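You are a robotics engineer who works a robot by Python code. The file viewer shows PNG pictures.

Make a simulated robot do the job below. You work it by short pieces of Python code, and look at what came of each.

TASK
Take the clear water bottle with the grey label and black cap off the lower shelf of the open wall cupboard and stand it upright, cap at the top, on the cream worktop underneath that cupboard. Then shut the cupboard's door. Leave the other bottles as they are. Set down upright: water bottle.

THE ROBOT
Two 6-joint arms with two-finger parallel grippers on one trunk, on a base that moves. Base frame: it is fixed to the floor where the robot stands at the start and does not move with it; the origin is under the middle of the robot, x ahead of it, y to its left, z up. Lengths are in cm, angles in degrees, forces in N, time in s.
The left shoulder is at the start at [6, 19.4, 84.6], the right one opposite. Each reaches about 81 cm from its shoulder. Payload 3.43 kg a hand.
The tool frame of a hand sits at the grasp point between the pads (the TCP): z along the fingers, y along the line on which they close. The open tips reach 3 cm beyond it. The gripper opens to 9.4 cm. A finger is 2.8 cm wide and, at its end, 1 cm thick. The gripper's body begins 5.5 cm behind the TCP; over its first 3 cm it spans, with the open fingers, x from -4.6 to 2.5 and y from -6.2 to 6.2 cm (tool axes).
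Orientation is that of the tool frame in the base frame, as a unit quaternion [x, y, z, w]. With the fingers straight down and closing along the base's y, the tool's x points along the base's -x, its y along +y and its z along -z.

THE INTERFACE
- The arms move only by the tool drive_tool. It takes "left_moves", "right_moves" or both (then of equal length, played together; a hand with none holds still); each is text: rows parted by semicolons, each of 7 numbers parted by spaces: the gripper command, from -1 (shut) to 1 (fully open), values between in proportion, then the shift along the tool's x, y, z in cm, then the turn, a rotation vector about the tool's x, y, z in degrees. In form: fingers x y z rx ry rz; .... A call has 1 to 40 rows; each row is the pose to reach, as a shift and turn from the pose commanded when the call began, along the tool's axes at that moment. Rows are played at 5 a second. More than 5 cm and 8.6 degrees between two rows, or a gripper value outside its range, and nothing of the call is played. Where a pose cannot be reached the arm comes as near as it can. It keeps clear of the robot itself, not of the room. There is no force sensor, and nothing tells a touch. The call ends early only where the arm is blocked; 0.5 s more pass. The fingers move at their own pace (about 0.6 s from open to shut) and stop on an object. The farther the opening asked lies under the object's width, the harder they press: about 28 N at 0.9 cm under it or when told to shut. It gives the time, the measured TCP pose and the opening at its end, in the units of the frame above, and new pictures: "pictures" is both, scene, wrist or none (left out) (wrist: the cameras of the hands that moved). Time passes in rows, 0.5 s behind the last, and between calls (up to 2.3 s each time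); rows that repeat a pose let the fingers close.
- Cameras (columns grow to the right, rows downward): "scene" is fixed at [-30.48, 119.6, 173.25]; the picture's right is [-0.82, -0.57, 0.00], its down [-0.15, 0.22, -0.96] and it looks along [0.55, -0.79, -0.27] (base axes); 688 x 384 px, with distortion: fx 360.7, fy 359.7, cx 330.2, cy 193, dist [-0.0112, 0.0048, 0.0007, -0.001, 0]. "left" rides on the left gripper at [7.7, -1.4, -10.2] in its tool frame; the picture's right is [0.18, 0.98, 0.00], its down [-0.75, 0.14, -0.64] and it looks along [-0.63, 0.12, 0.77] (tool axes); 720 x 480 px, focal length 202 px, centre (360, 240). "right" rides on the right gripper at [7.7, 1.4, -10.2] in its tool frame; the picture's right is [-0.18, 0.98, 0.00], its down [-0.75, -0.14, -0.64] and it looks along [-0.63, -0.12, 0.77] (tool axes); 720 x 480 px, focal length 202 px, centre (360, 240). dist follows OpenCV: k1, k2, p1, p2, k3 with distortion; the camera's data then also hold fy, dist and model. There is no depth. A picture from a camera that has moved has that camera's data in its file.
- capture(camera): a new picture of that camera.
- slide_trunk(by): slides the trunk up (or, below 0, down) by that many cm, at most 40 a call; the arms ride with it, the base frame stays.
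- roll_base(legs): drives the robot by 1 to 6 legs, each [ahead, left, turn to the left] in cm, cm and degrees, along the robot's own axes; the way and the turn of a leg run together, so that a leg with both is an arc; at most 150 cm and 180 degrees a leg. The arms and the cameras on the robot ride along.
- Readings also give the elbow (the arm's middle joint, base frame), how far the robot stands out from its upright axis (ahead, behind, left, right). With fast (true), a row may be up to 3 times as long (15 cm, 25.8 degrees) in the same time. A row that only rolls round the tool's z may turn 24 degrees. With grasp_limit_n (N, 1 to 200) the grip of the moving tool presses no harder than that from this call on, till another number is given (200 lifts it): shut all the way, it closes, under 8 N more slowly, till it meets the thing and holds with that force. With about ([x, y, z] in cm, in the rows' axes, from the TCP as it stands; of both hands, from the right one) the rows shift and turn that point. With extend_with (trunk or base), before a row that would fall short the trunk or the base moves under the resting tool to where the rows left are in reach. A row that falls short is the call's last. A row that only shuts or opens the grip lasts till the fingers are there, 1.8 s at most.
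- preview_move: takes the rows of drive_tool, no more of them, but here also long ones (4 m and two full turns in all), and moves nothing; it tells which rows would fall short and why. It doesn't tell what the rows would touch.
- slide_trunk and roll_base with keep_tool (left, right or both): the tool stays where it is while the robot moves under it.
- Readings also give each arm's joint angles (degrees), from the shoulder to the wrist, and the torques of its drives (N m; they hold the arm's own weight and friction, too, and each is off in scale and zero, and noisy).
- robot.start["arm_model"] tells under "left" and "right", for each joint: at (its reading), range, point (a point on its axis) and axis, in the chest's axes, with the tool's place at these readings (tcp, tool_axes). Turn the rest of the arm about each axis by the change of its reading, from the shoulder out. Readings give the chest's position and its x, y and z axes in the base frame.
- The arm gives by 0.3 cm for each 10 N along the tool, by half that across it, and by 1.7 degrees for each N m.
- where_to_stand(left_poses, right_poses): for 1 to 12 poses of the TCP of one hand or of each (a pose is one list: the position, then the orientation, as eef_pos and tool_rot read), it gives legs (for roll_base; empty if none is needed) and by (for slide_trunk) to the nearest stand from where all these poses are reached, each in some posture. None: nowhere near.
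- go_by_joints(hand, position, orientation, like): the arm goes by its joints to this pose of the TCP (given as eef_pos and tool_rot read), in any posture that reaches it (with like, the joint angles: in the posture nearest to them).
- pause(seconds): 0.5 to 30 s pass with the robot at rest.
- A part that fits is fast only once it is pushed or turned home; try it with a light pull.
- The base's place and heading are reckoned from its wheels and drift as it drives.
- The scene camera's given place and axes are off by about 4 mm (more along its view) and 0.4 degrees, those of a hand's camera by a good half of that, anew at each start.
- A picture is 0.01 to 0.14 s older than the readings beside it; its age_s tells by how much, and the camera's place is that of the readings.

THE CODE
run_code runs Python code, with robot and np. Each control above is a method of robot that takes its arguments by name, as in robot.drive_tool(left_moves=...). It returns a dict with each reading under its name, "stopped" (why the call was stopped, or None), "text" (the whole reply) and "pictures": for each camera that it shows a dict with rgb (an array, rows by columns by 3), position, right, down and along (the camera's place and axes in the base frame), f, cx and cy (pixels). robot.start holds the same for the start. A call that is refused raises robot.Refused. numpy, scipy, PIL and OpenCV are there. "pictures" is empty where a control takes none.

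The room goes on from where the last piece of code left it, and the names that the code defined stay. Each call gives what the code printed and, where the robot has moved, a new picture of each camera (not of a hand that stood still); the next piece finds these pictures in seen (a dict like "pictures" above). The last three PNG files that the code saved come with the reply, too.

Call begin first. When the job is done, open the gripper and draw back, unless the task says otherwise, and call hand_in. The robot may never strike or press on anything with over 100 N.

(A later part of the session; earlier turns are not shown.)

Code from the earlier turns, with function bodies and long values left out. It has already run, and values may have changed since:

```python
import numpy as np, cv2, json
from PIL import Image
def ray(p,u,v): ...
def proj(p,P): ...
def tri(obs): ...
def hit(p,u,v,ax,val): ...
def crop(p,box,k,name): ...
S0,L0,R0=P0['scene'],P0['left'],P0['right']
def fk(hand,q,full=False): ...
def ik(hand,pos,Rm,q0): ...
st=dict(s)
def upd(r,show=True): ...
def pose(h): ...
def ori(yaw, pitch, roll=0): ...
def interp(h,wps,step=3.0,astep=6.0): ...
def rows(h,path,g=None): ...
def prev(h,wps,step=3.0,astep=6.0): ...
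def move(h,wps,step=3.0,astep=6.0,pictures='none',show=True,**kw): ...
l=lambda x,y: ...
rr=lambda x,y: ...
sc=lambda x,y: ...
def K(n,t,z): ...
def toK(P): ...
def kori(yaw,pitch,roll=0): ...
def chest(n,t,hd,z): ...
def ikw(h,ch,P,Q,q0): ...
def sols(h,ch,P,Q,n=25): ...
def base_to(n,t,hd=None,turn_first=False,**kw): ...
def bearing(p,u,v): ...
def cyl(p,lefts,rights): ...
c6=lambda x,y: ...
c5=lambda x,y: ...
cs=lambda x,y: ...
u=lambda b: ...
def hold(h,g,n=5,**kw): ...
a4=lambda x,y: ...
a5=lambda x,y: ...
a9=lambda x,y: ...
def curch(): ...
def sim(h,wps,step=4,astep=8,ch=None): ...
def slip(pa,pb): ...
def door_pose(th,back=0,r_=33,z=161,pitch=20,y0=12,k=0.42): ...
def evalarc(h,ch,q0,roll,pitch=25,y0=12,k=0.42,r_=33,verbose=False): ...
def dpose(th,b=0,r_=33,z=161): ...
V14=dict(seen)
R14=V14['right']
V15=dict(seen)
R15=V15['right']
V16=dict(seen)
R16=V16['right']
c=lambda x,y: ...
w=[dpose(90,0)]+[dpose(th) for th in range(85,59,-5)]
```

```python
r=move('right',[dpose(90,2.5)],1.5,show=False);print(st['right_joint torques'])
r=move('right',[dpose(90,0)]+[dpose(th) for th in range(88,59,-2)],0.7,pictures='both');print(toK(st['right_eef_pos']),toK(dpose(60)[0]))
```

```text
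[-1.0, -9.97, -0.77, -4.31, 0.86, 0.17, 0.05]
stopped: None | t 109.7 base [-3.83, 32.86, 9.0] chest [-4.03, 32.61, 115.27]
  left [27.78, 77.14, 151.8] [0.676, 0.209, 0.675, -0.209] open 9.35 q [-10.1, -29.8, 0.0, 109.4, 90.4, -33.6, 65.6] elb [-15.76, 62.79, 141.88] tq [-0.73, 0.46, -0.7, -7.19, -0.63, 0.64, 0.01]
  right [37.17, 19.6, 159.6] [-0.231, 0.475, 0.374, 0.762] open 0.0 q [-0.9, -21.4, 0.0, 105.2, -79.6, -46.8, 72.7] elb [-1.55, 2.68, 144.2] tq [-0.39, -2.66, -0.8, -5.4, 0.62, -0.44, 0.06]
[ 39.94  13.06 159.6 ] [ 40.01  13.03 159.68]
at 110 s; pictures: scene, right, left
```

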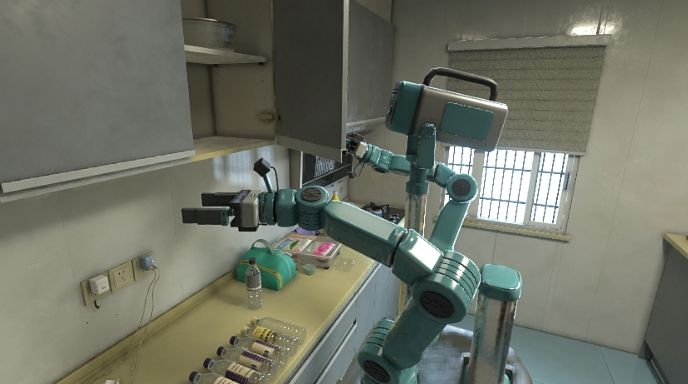

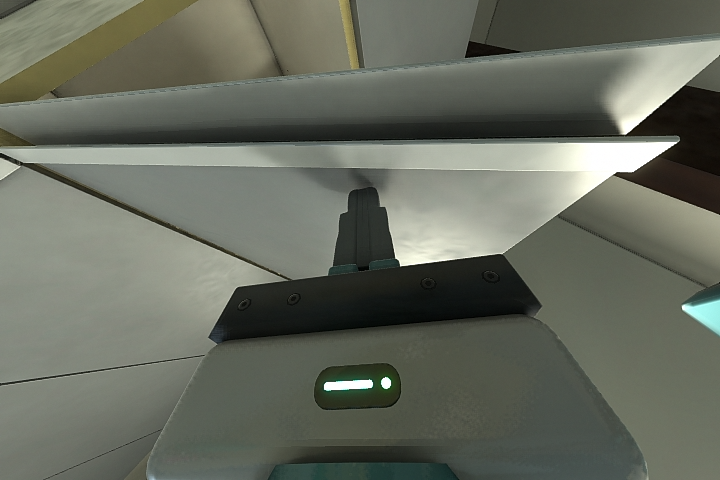

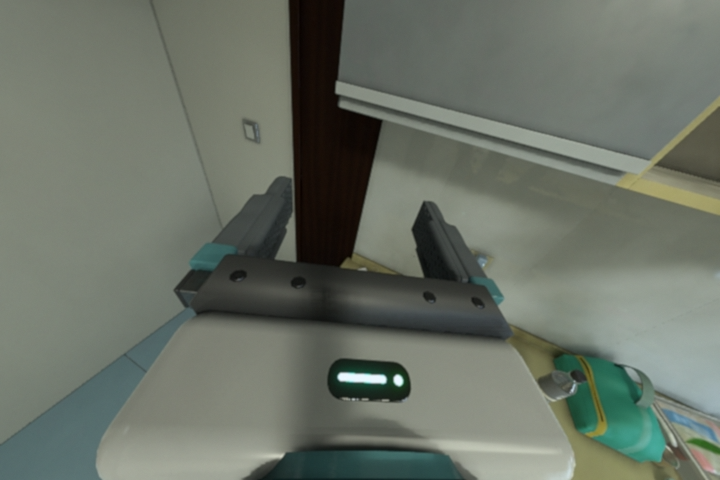

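```python
r=move('right',[dpose(th) for th in range(58,7,-2)],1.3,pictures='both');print(toK(st['right_eef_pos']),toK(dpose(8)[0]))
```

```text
stopped: None | t 115.3 base [-3.83, 32.86, 9.0] chest [-4.12, 32.67, 115.22]
  left [27.77, 77.13, 151.8] [0.675, 0.209, 0.675, -0.209] open 9.35 q [-10.1, -29.8, 0.0, 109.4, 90.4, -33.6, 65.6] elb [-15.76, 62.79, 141.88] tq [-0.66, 0.64, -0.7, -7.19, -0.63, 0.69, 0.0]
  right [57.83, 39.84, 159.7] [-0.134, 0.514, 0.209, 0.821] open 0.0 q [-29.4, 24.7, 0.0, 68.0, 5.5, -20.5, -25.9] elb [19.46, 14.62, 143.69] tq [-3.74, -10.38, -0.69, -5.73, -0.3, -1.06, 0.06]
[ 63.72  29.53 159.7 ] [ 63.81  29.58 159.68]
at 115 s; pictures: scene, right, left
```

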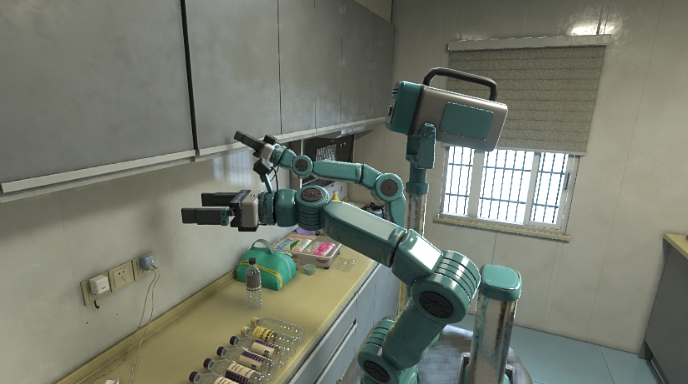

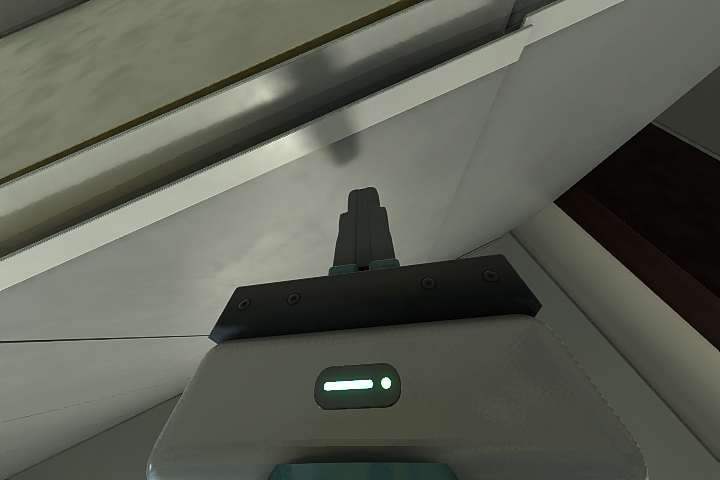

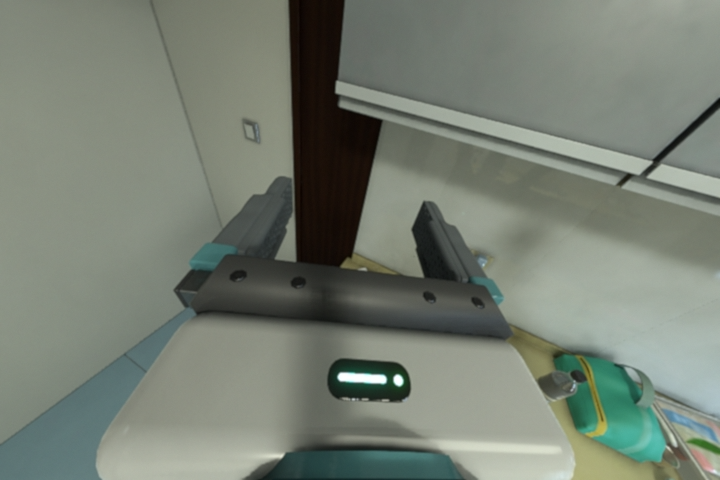

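```python
V17=dict(seen)
upd(robot.pause(seconds=2),False)
V18={c_:robot.capture(camera=c_)['pictures'][c_] for c_ in('scene','left','right')}
def two(a,b,box,k,name):
    f=lambda p:np.array(Image.fromarray(p['rgb']).crop(box).resize((int((box[2]-box[0])*k),int((box[3]-box[1])*k)),Image.LANCZOS))
    Image.fromarray(np.hstack([f(a),f(b)])).save(name)
two(V17['left'],V18['left'],(590,110,720,220),5,'a.png');two(V17['right'],V18['right'],(460,0,590,100),5,'b.png')
```

```text
at 117 s; pictures: scene, left, a.png, b.png
```

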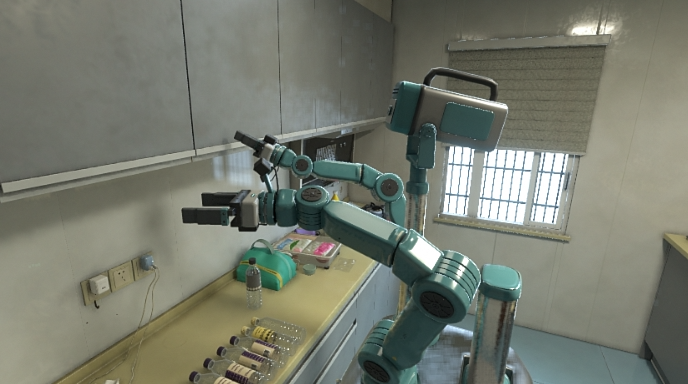

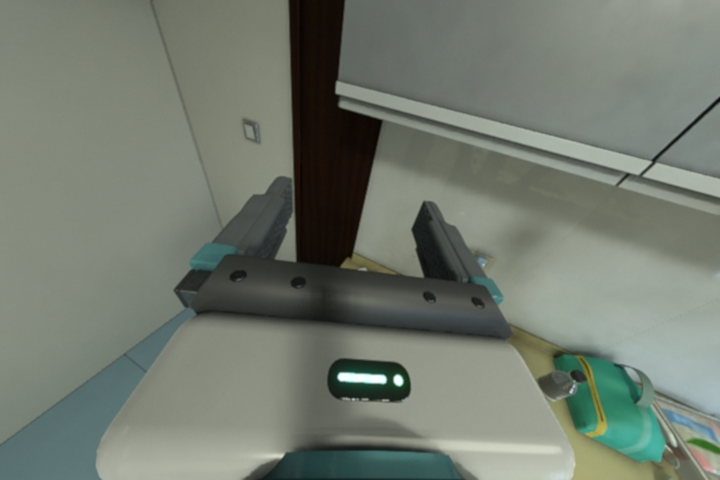

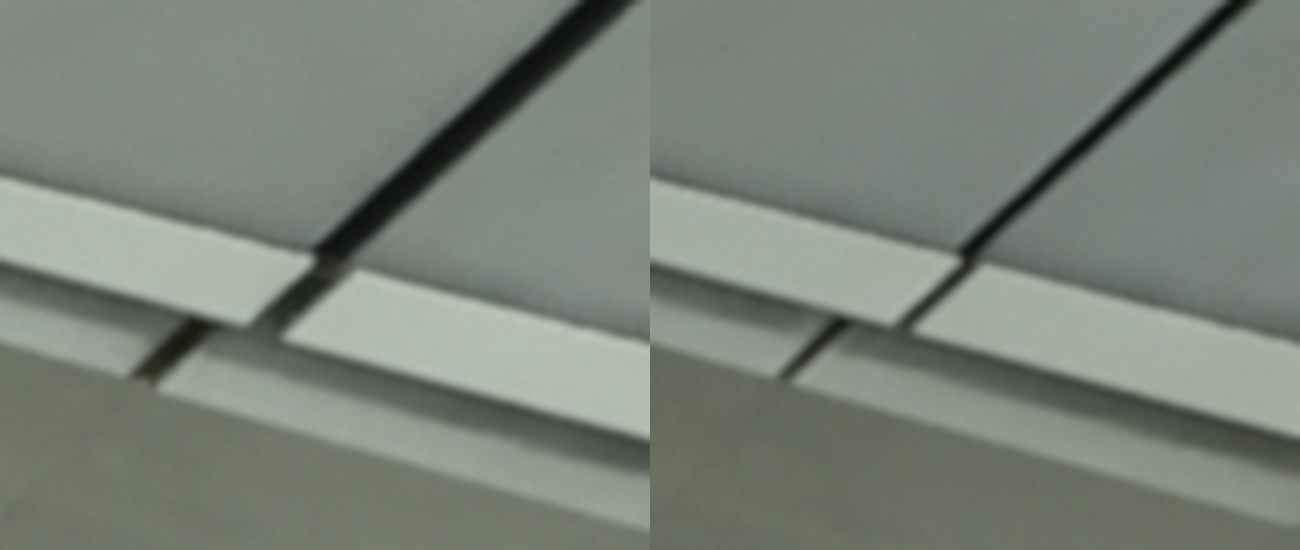

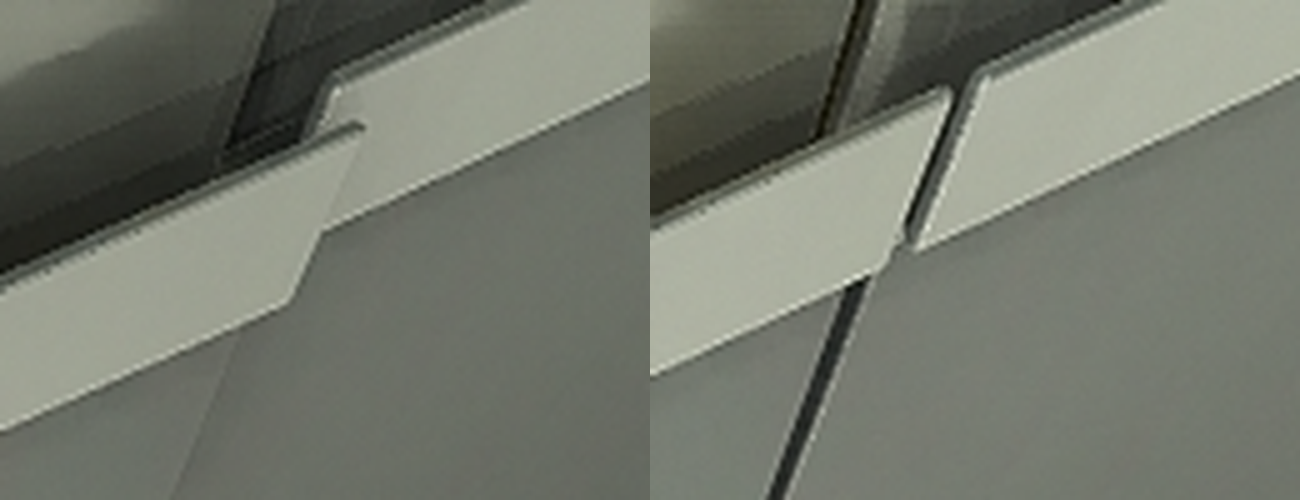

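```python
p,Q=pose('right')
w=[(K(52,24,153),Q)]
prev('right',w,2)
r=move('right',w,2,show=False)
r=hold('right',1,5)
upd(robot.pause(seconds=2),False)
V19={c_:robot.capture(camera=c_)['pictures'][c_] for c_ in('scene','left','right')}
two(S0,V19['scene'],(170,215,370,384),3.5,'a.png');two(V18['left'],V19['left'],(590,110,720,220),5,'b.png')
S19=V19['scene'];print('bottle base',toK(hit(S19,254,305.5,2,82)),'hands',toK(st['left_eef_pos']),toK(st['right_eef_pos']))
```

```text
8 every row is in reach
stopped: None | t 121.2 base [-3.83, 32.86, 9.0] chest [-4.11, 32.67, 115.22]
  left [27.77, 77.14, 151.8] [0.675, 0.21, 0.675, -0.211] open 9.35 q [-10.1, -29.8, 0.0, 109.4, 90.4, -33.6, 65.6] elb [-15.76, 62.79, 141.88] tq [-0.79, 0.41, -0.77, -7.1, -0.62, 0.65, -0.01]
  right [47.28, 32.42, 152.95] [-0.135, 0.513, 0.211, 0.821] open 9.4 q [-27.7, -0.3, 0.0, 110.8, 0.5, -38.2, -20.6] elb [9.49, 5.61, 145.72] tq [-2.35, -5.54, -0.76, -5.8, -0.26, -1.08, 0.01]
bottle base [79.83 10.13 82.  ] hands [ 40.39  71.35 151.8 ] [ 52.09  23.99 152.95]
at 123 s; pictures: scene, right, left, a.png, b.png
```

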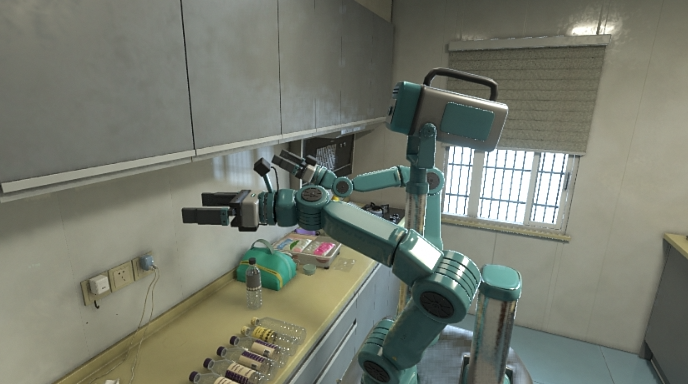

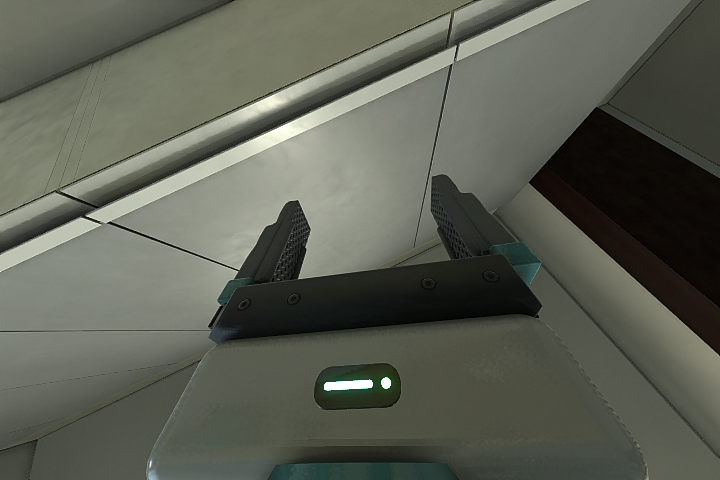

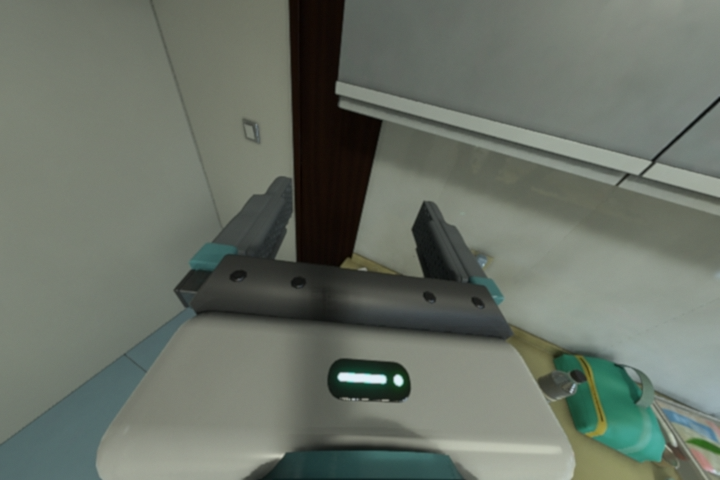

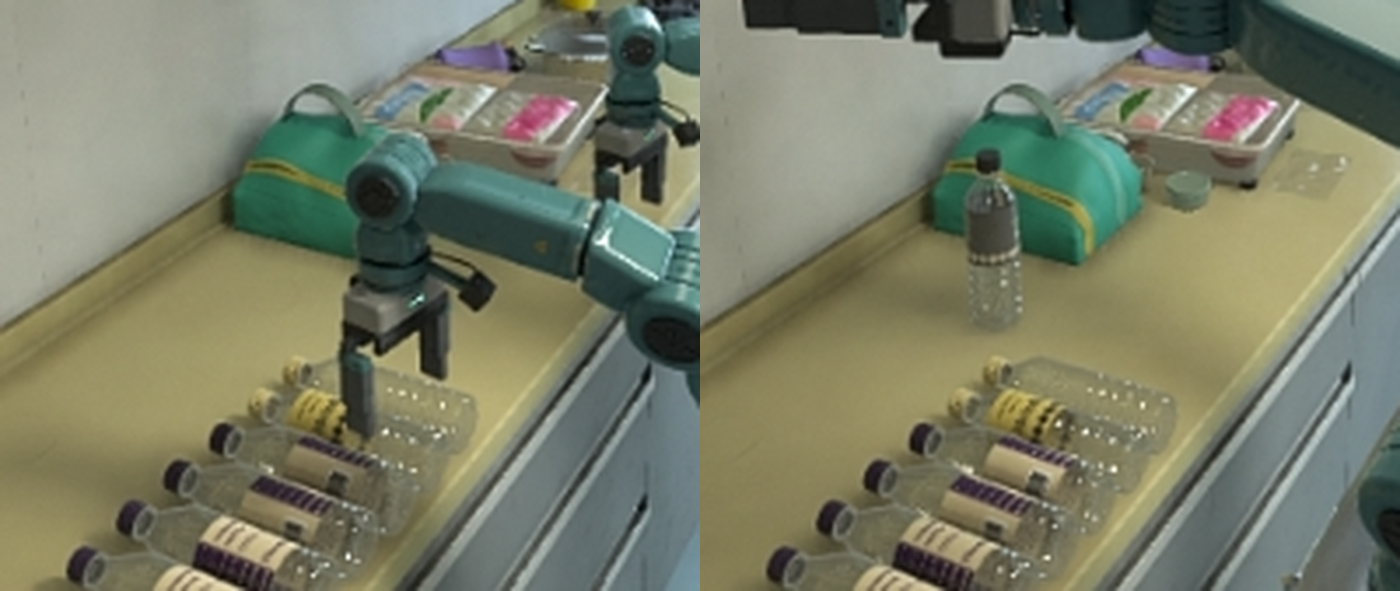

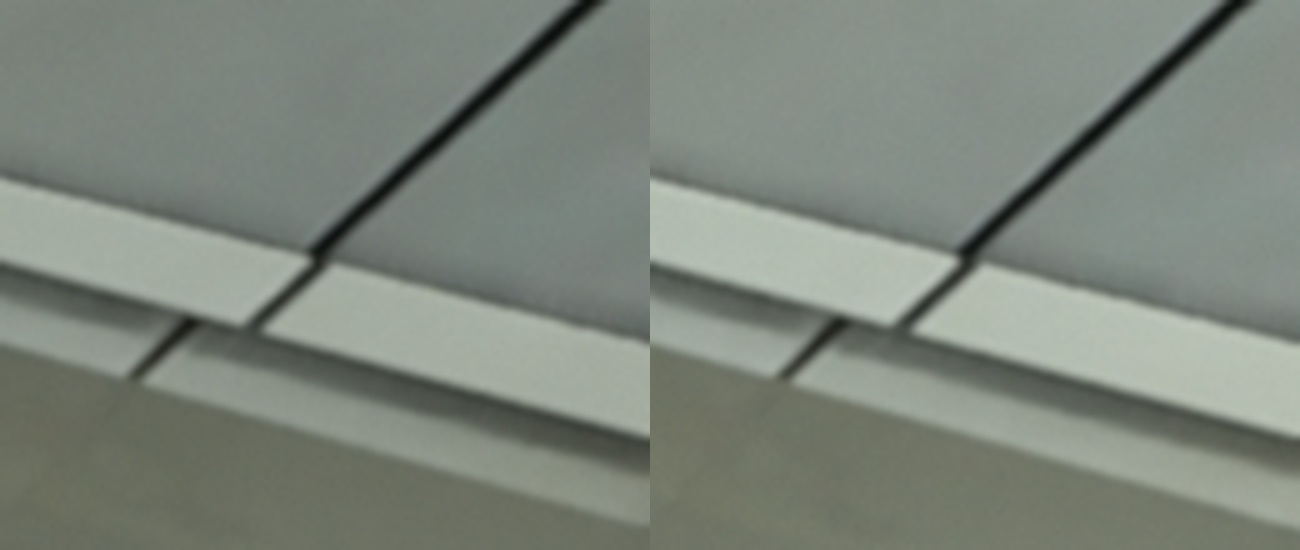

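Request:
hand_in()

```text
Handed in.
```

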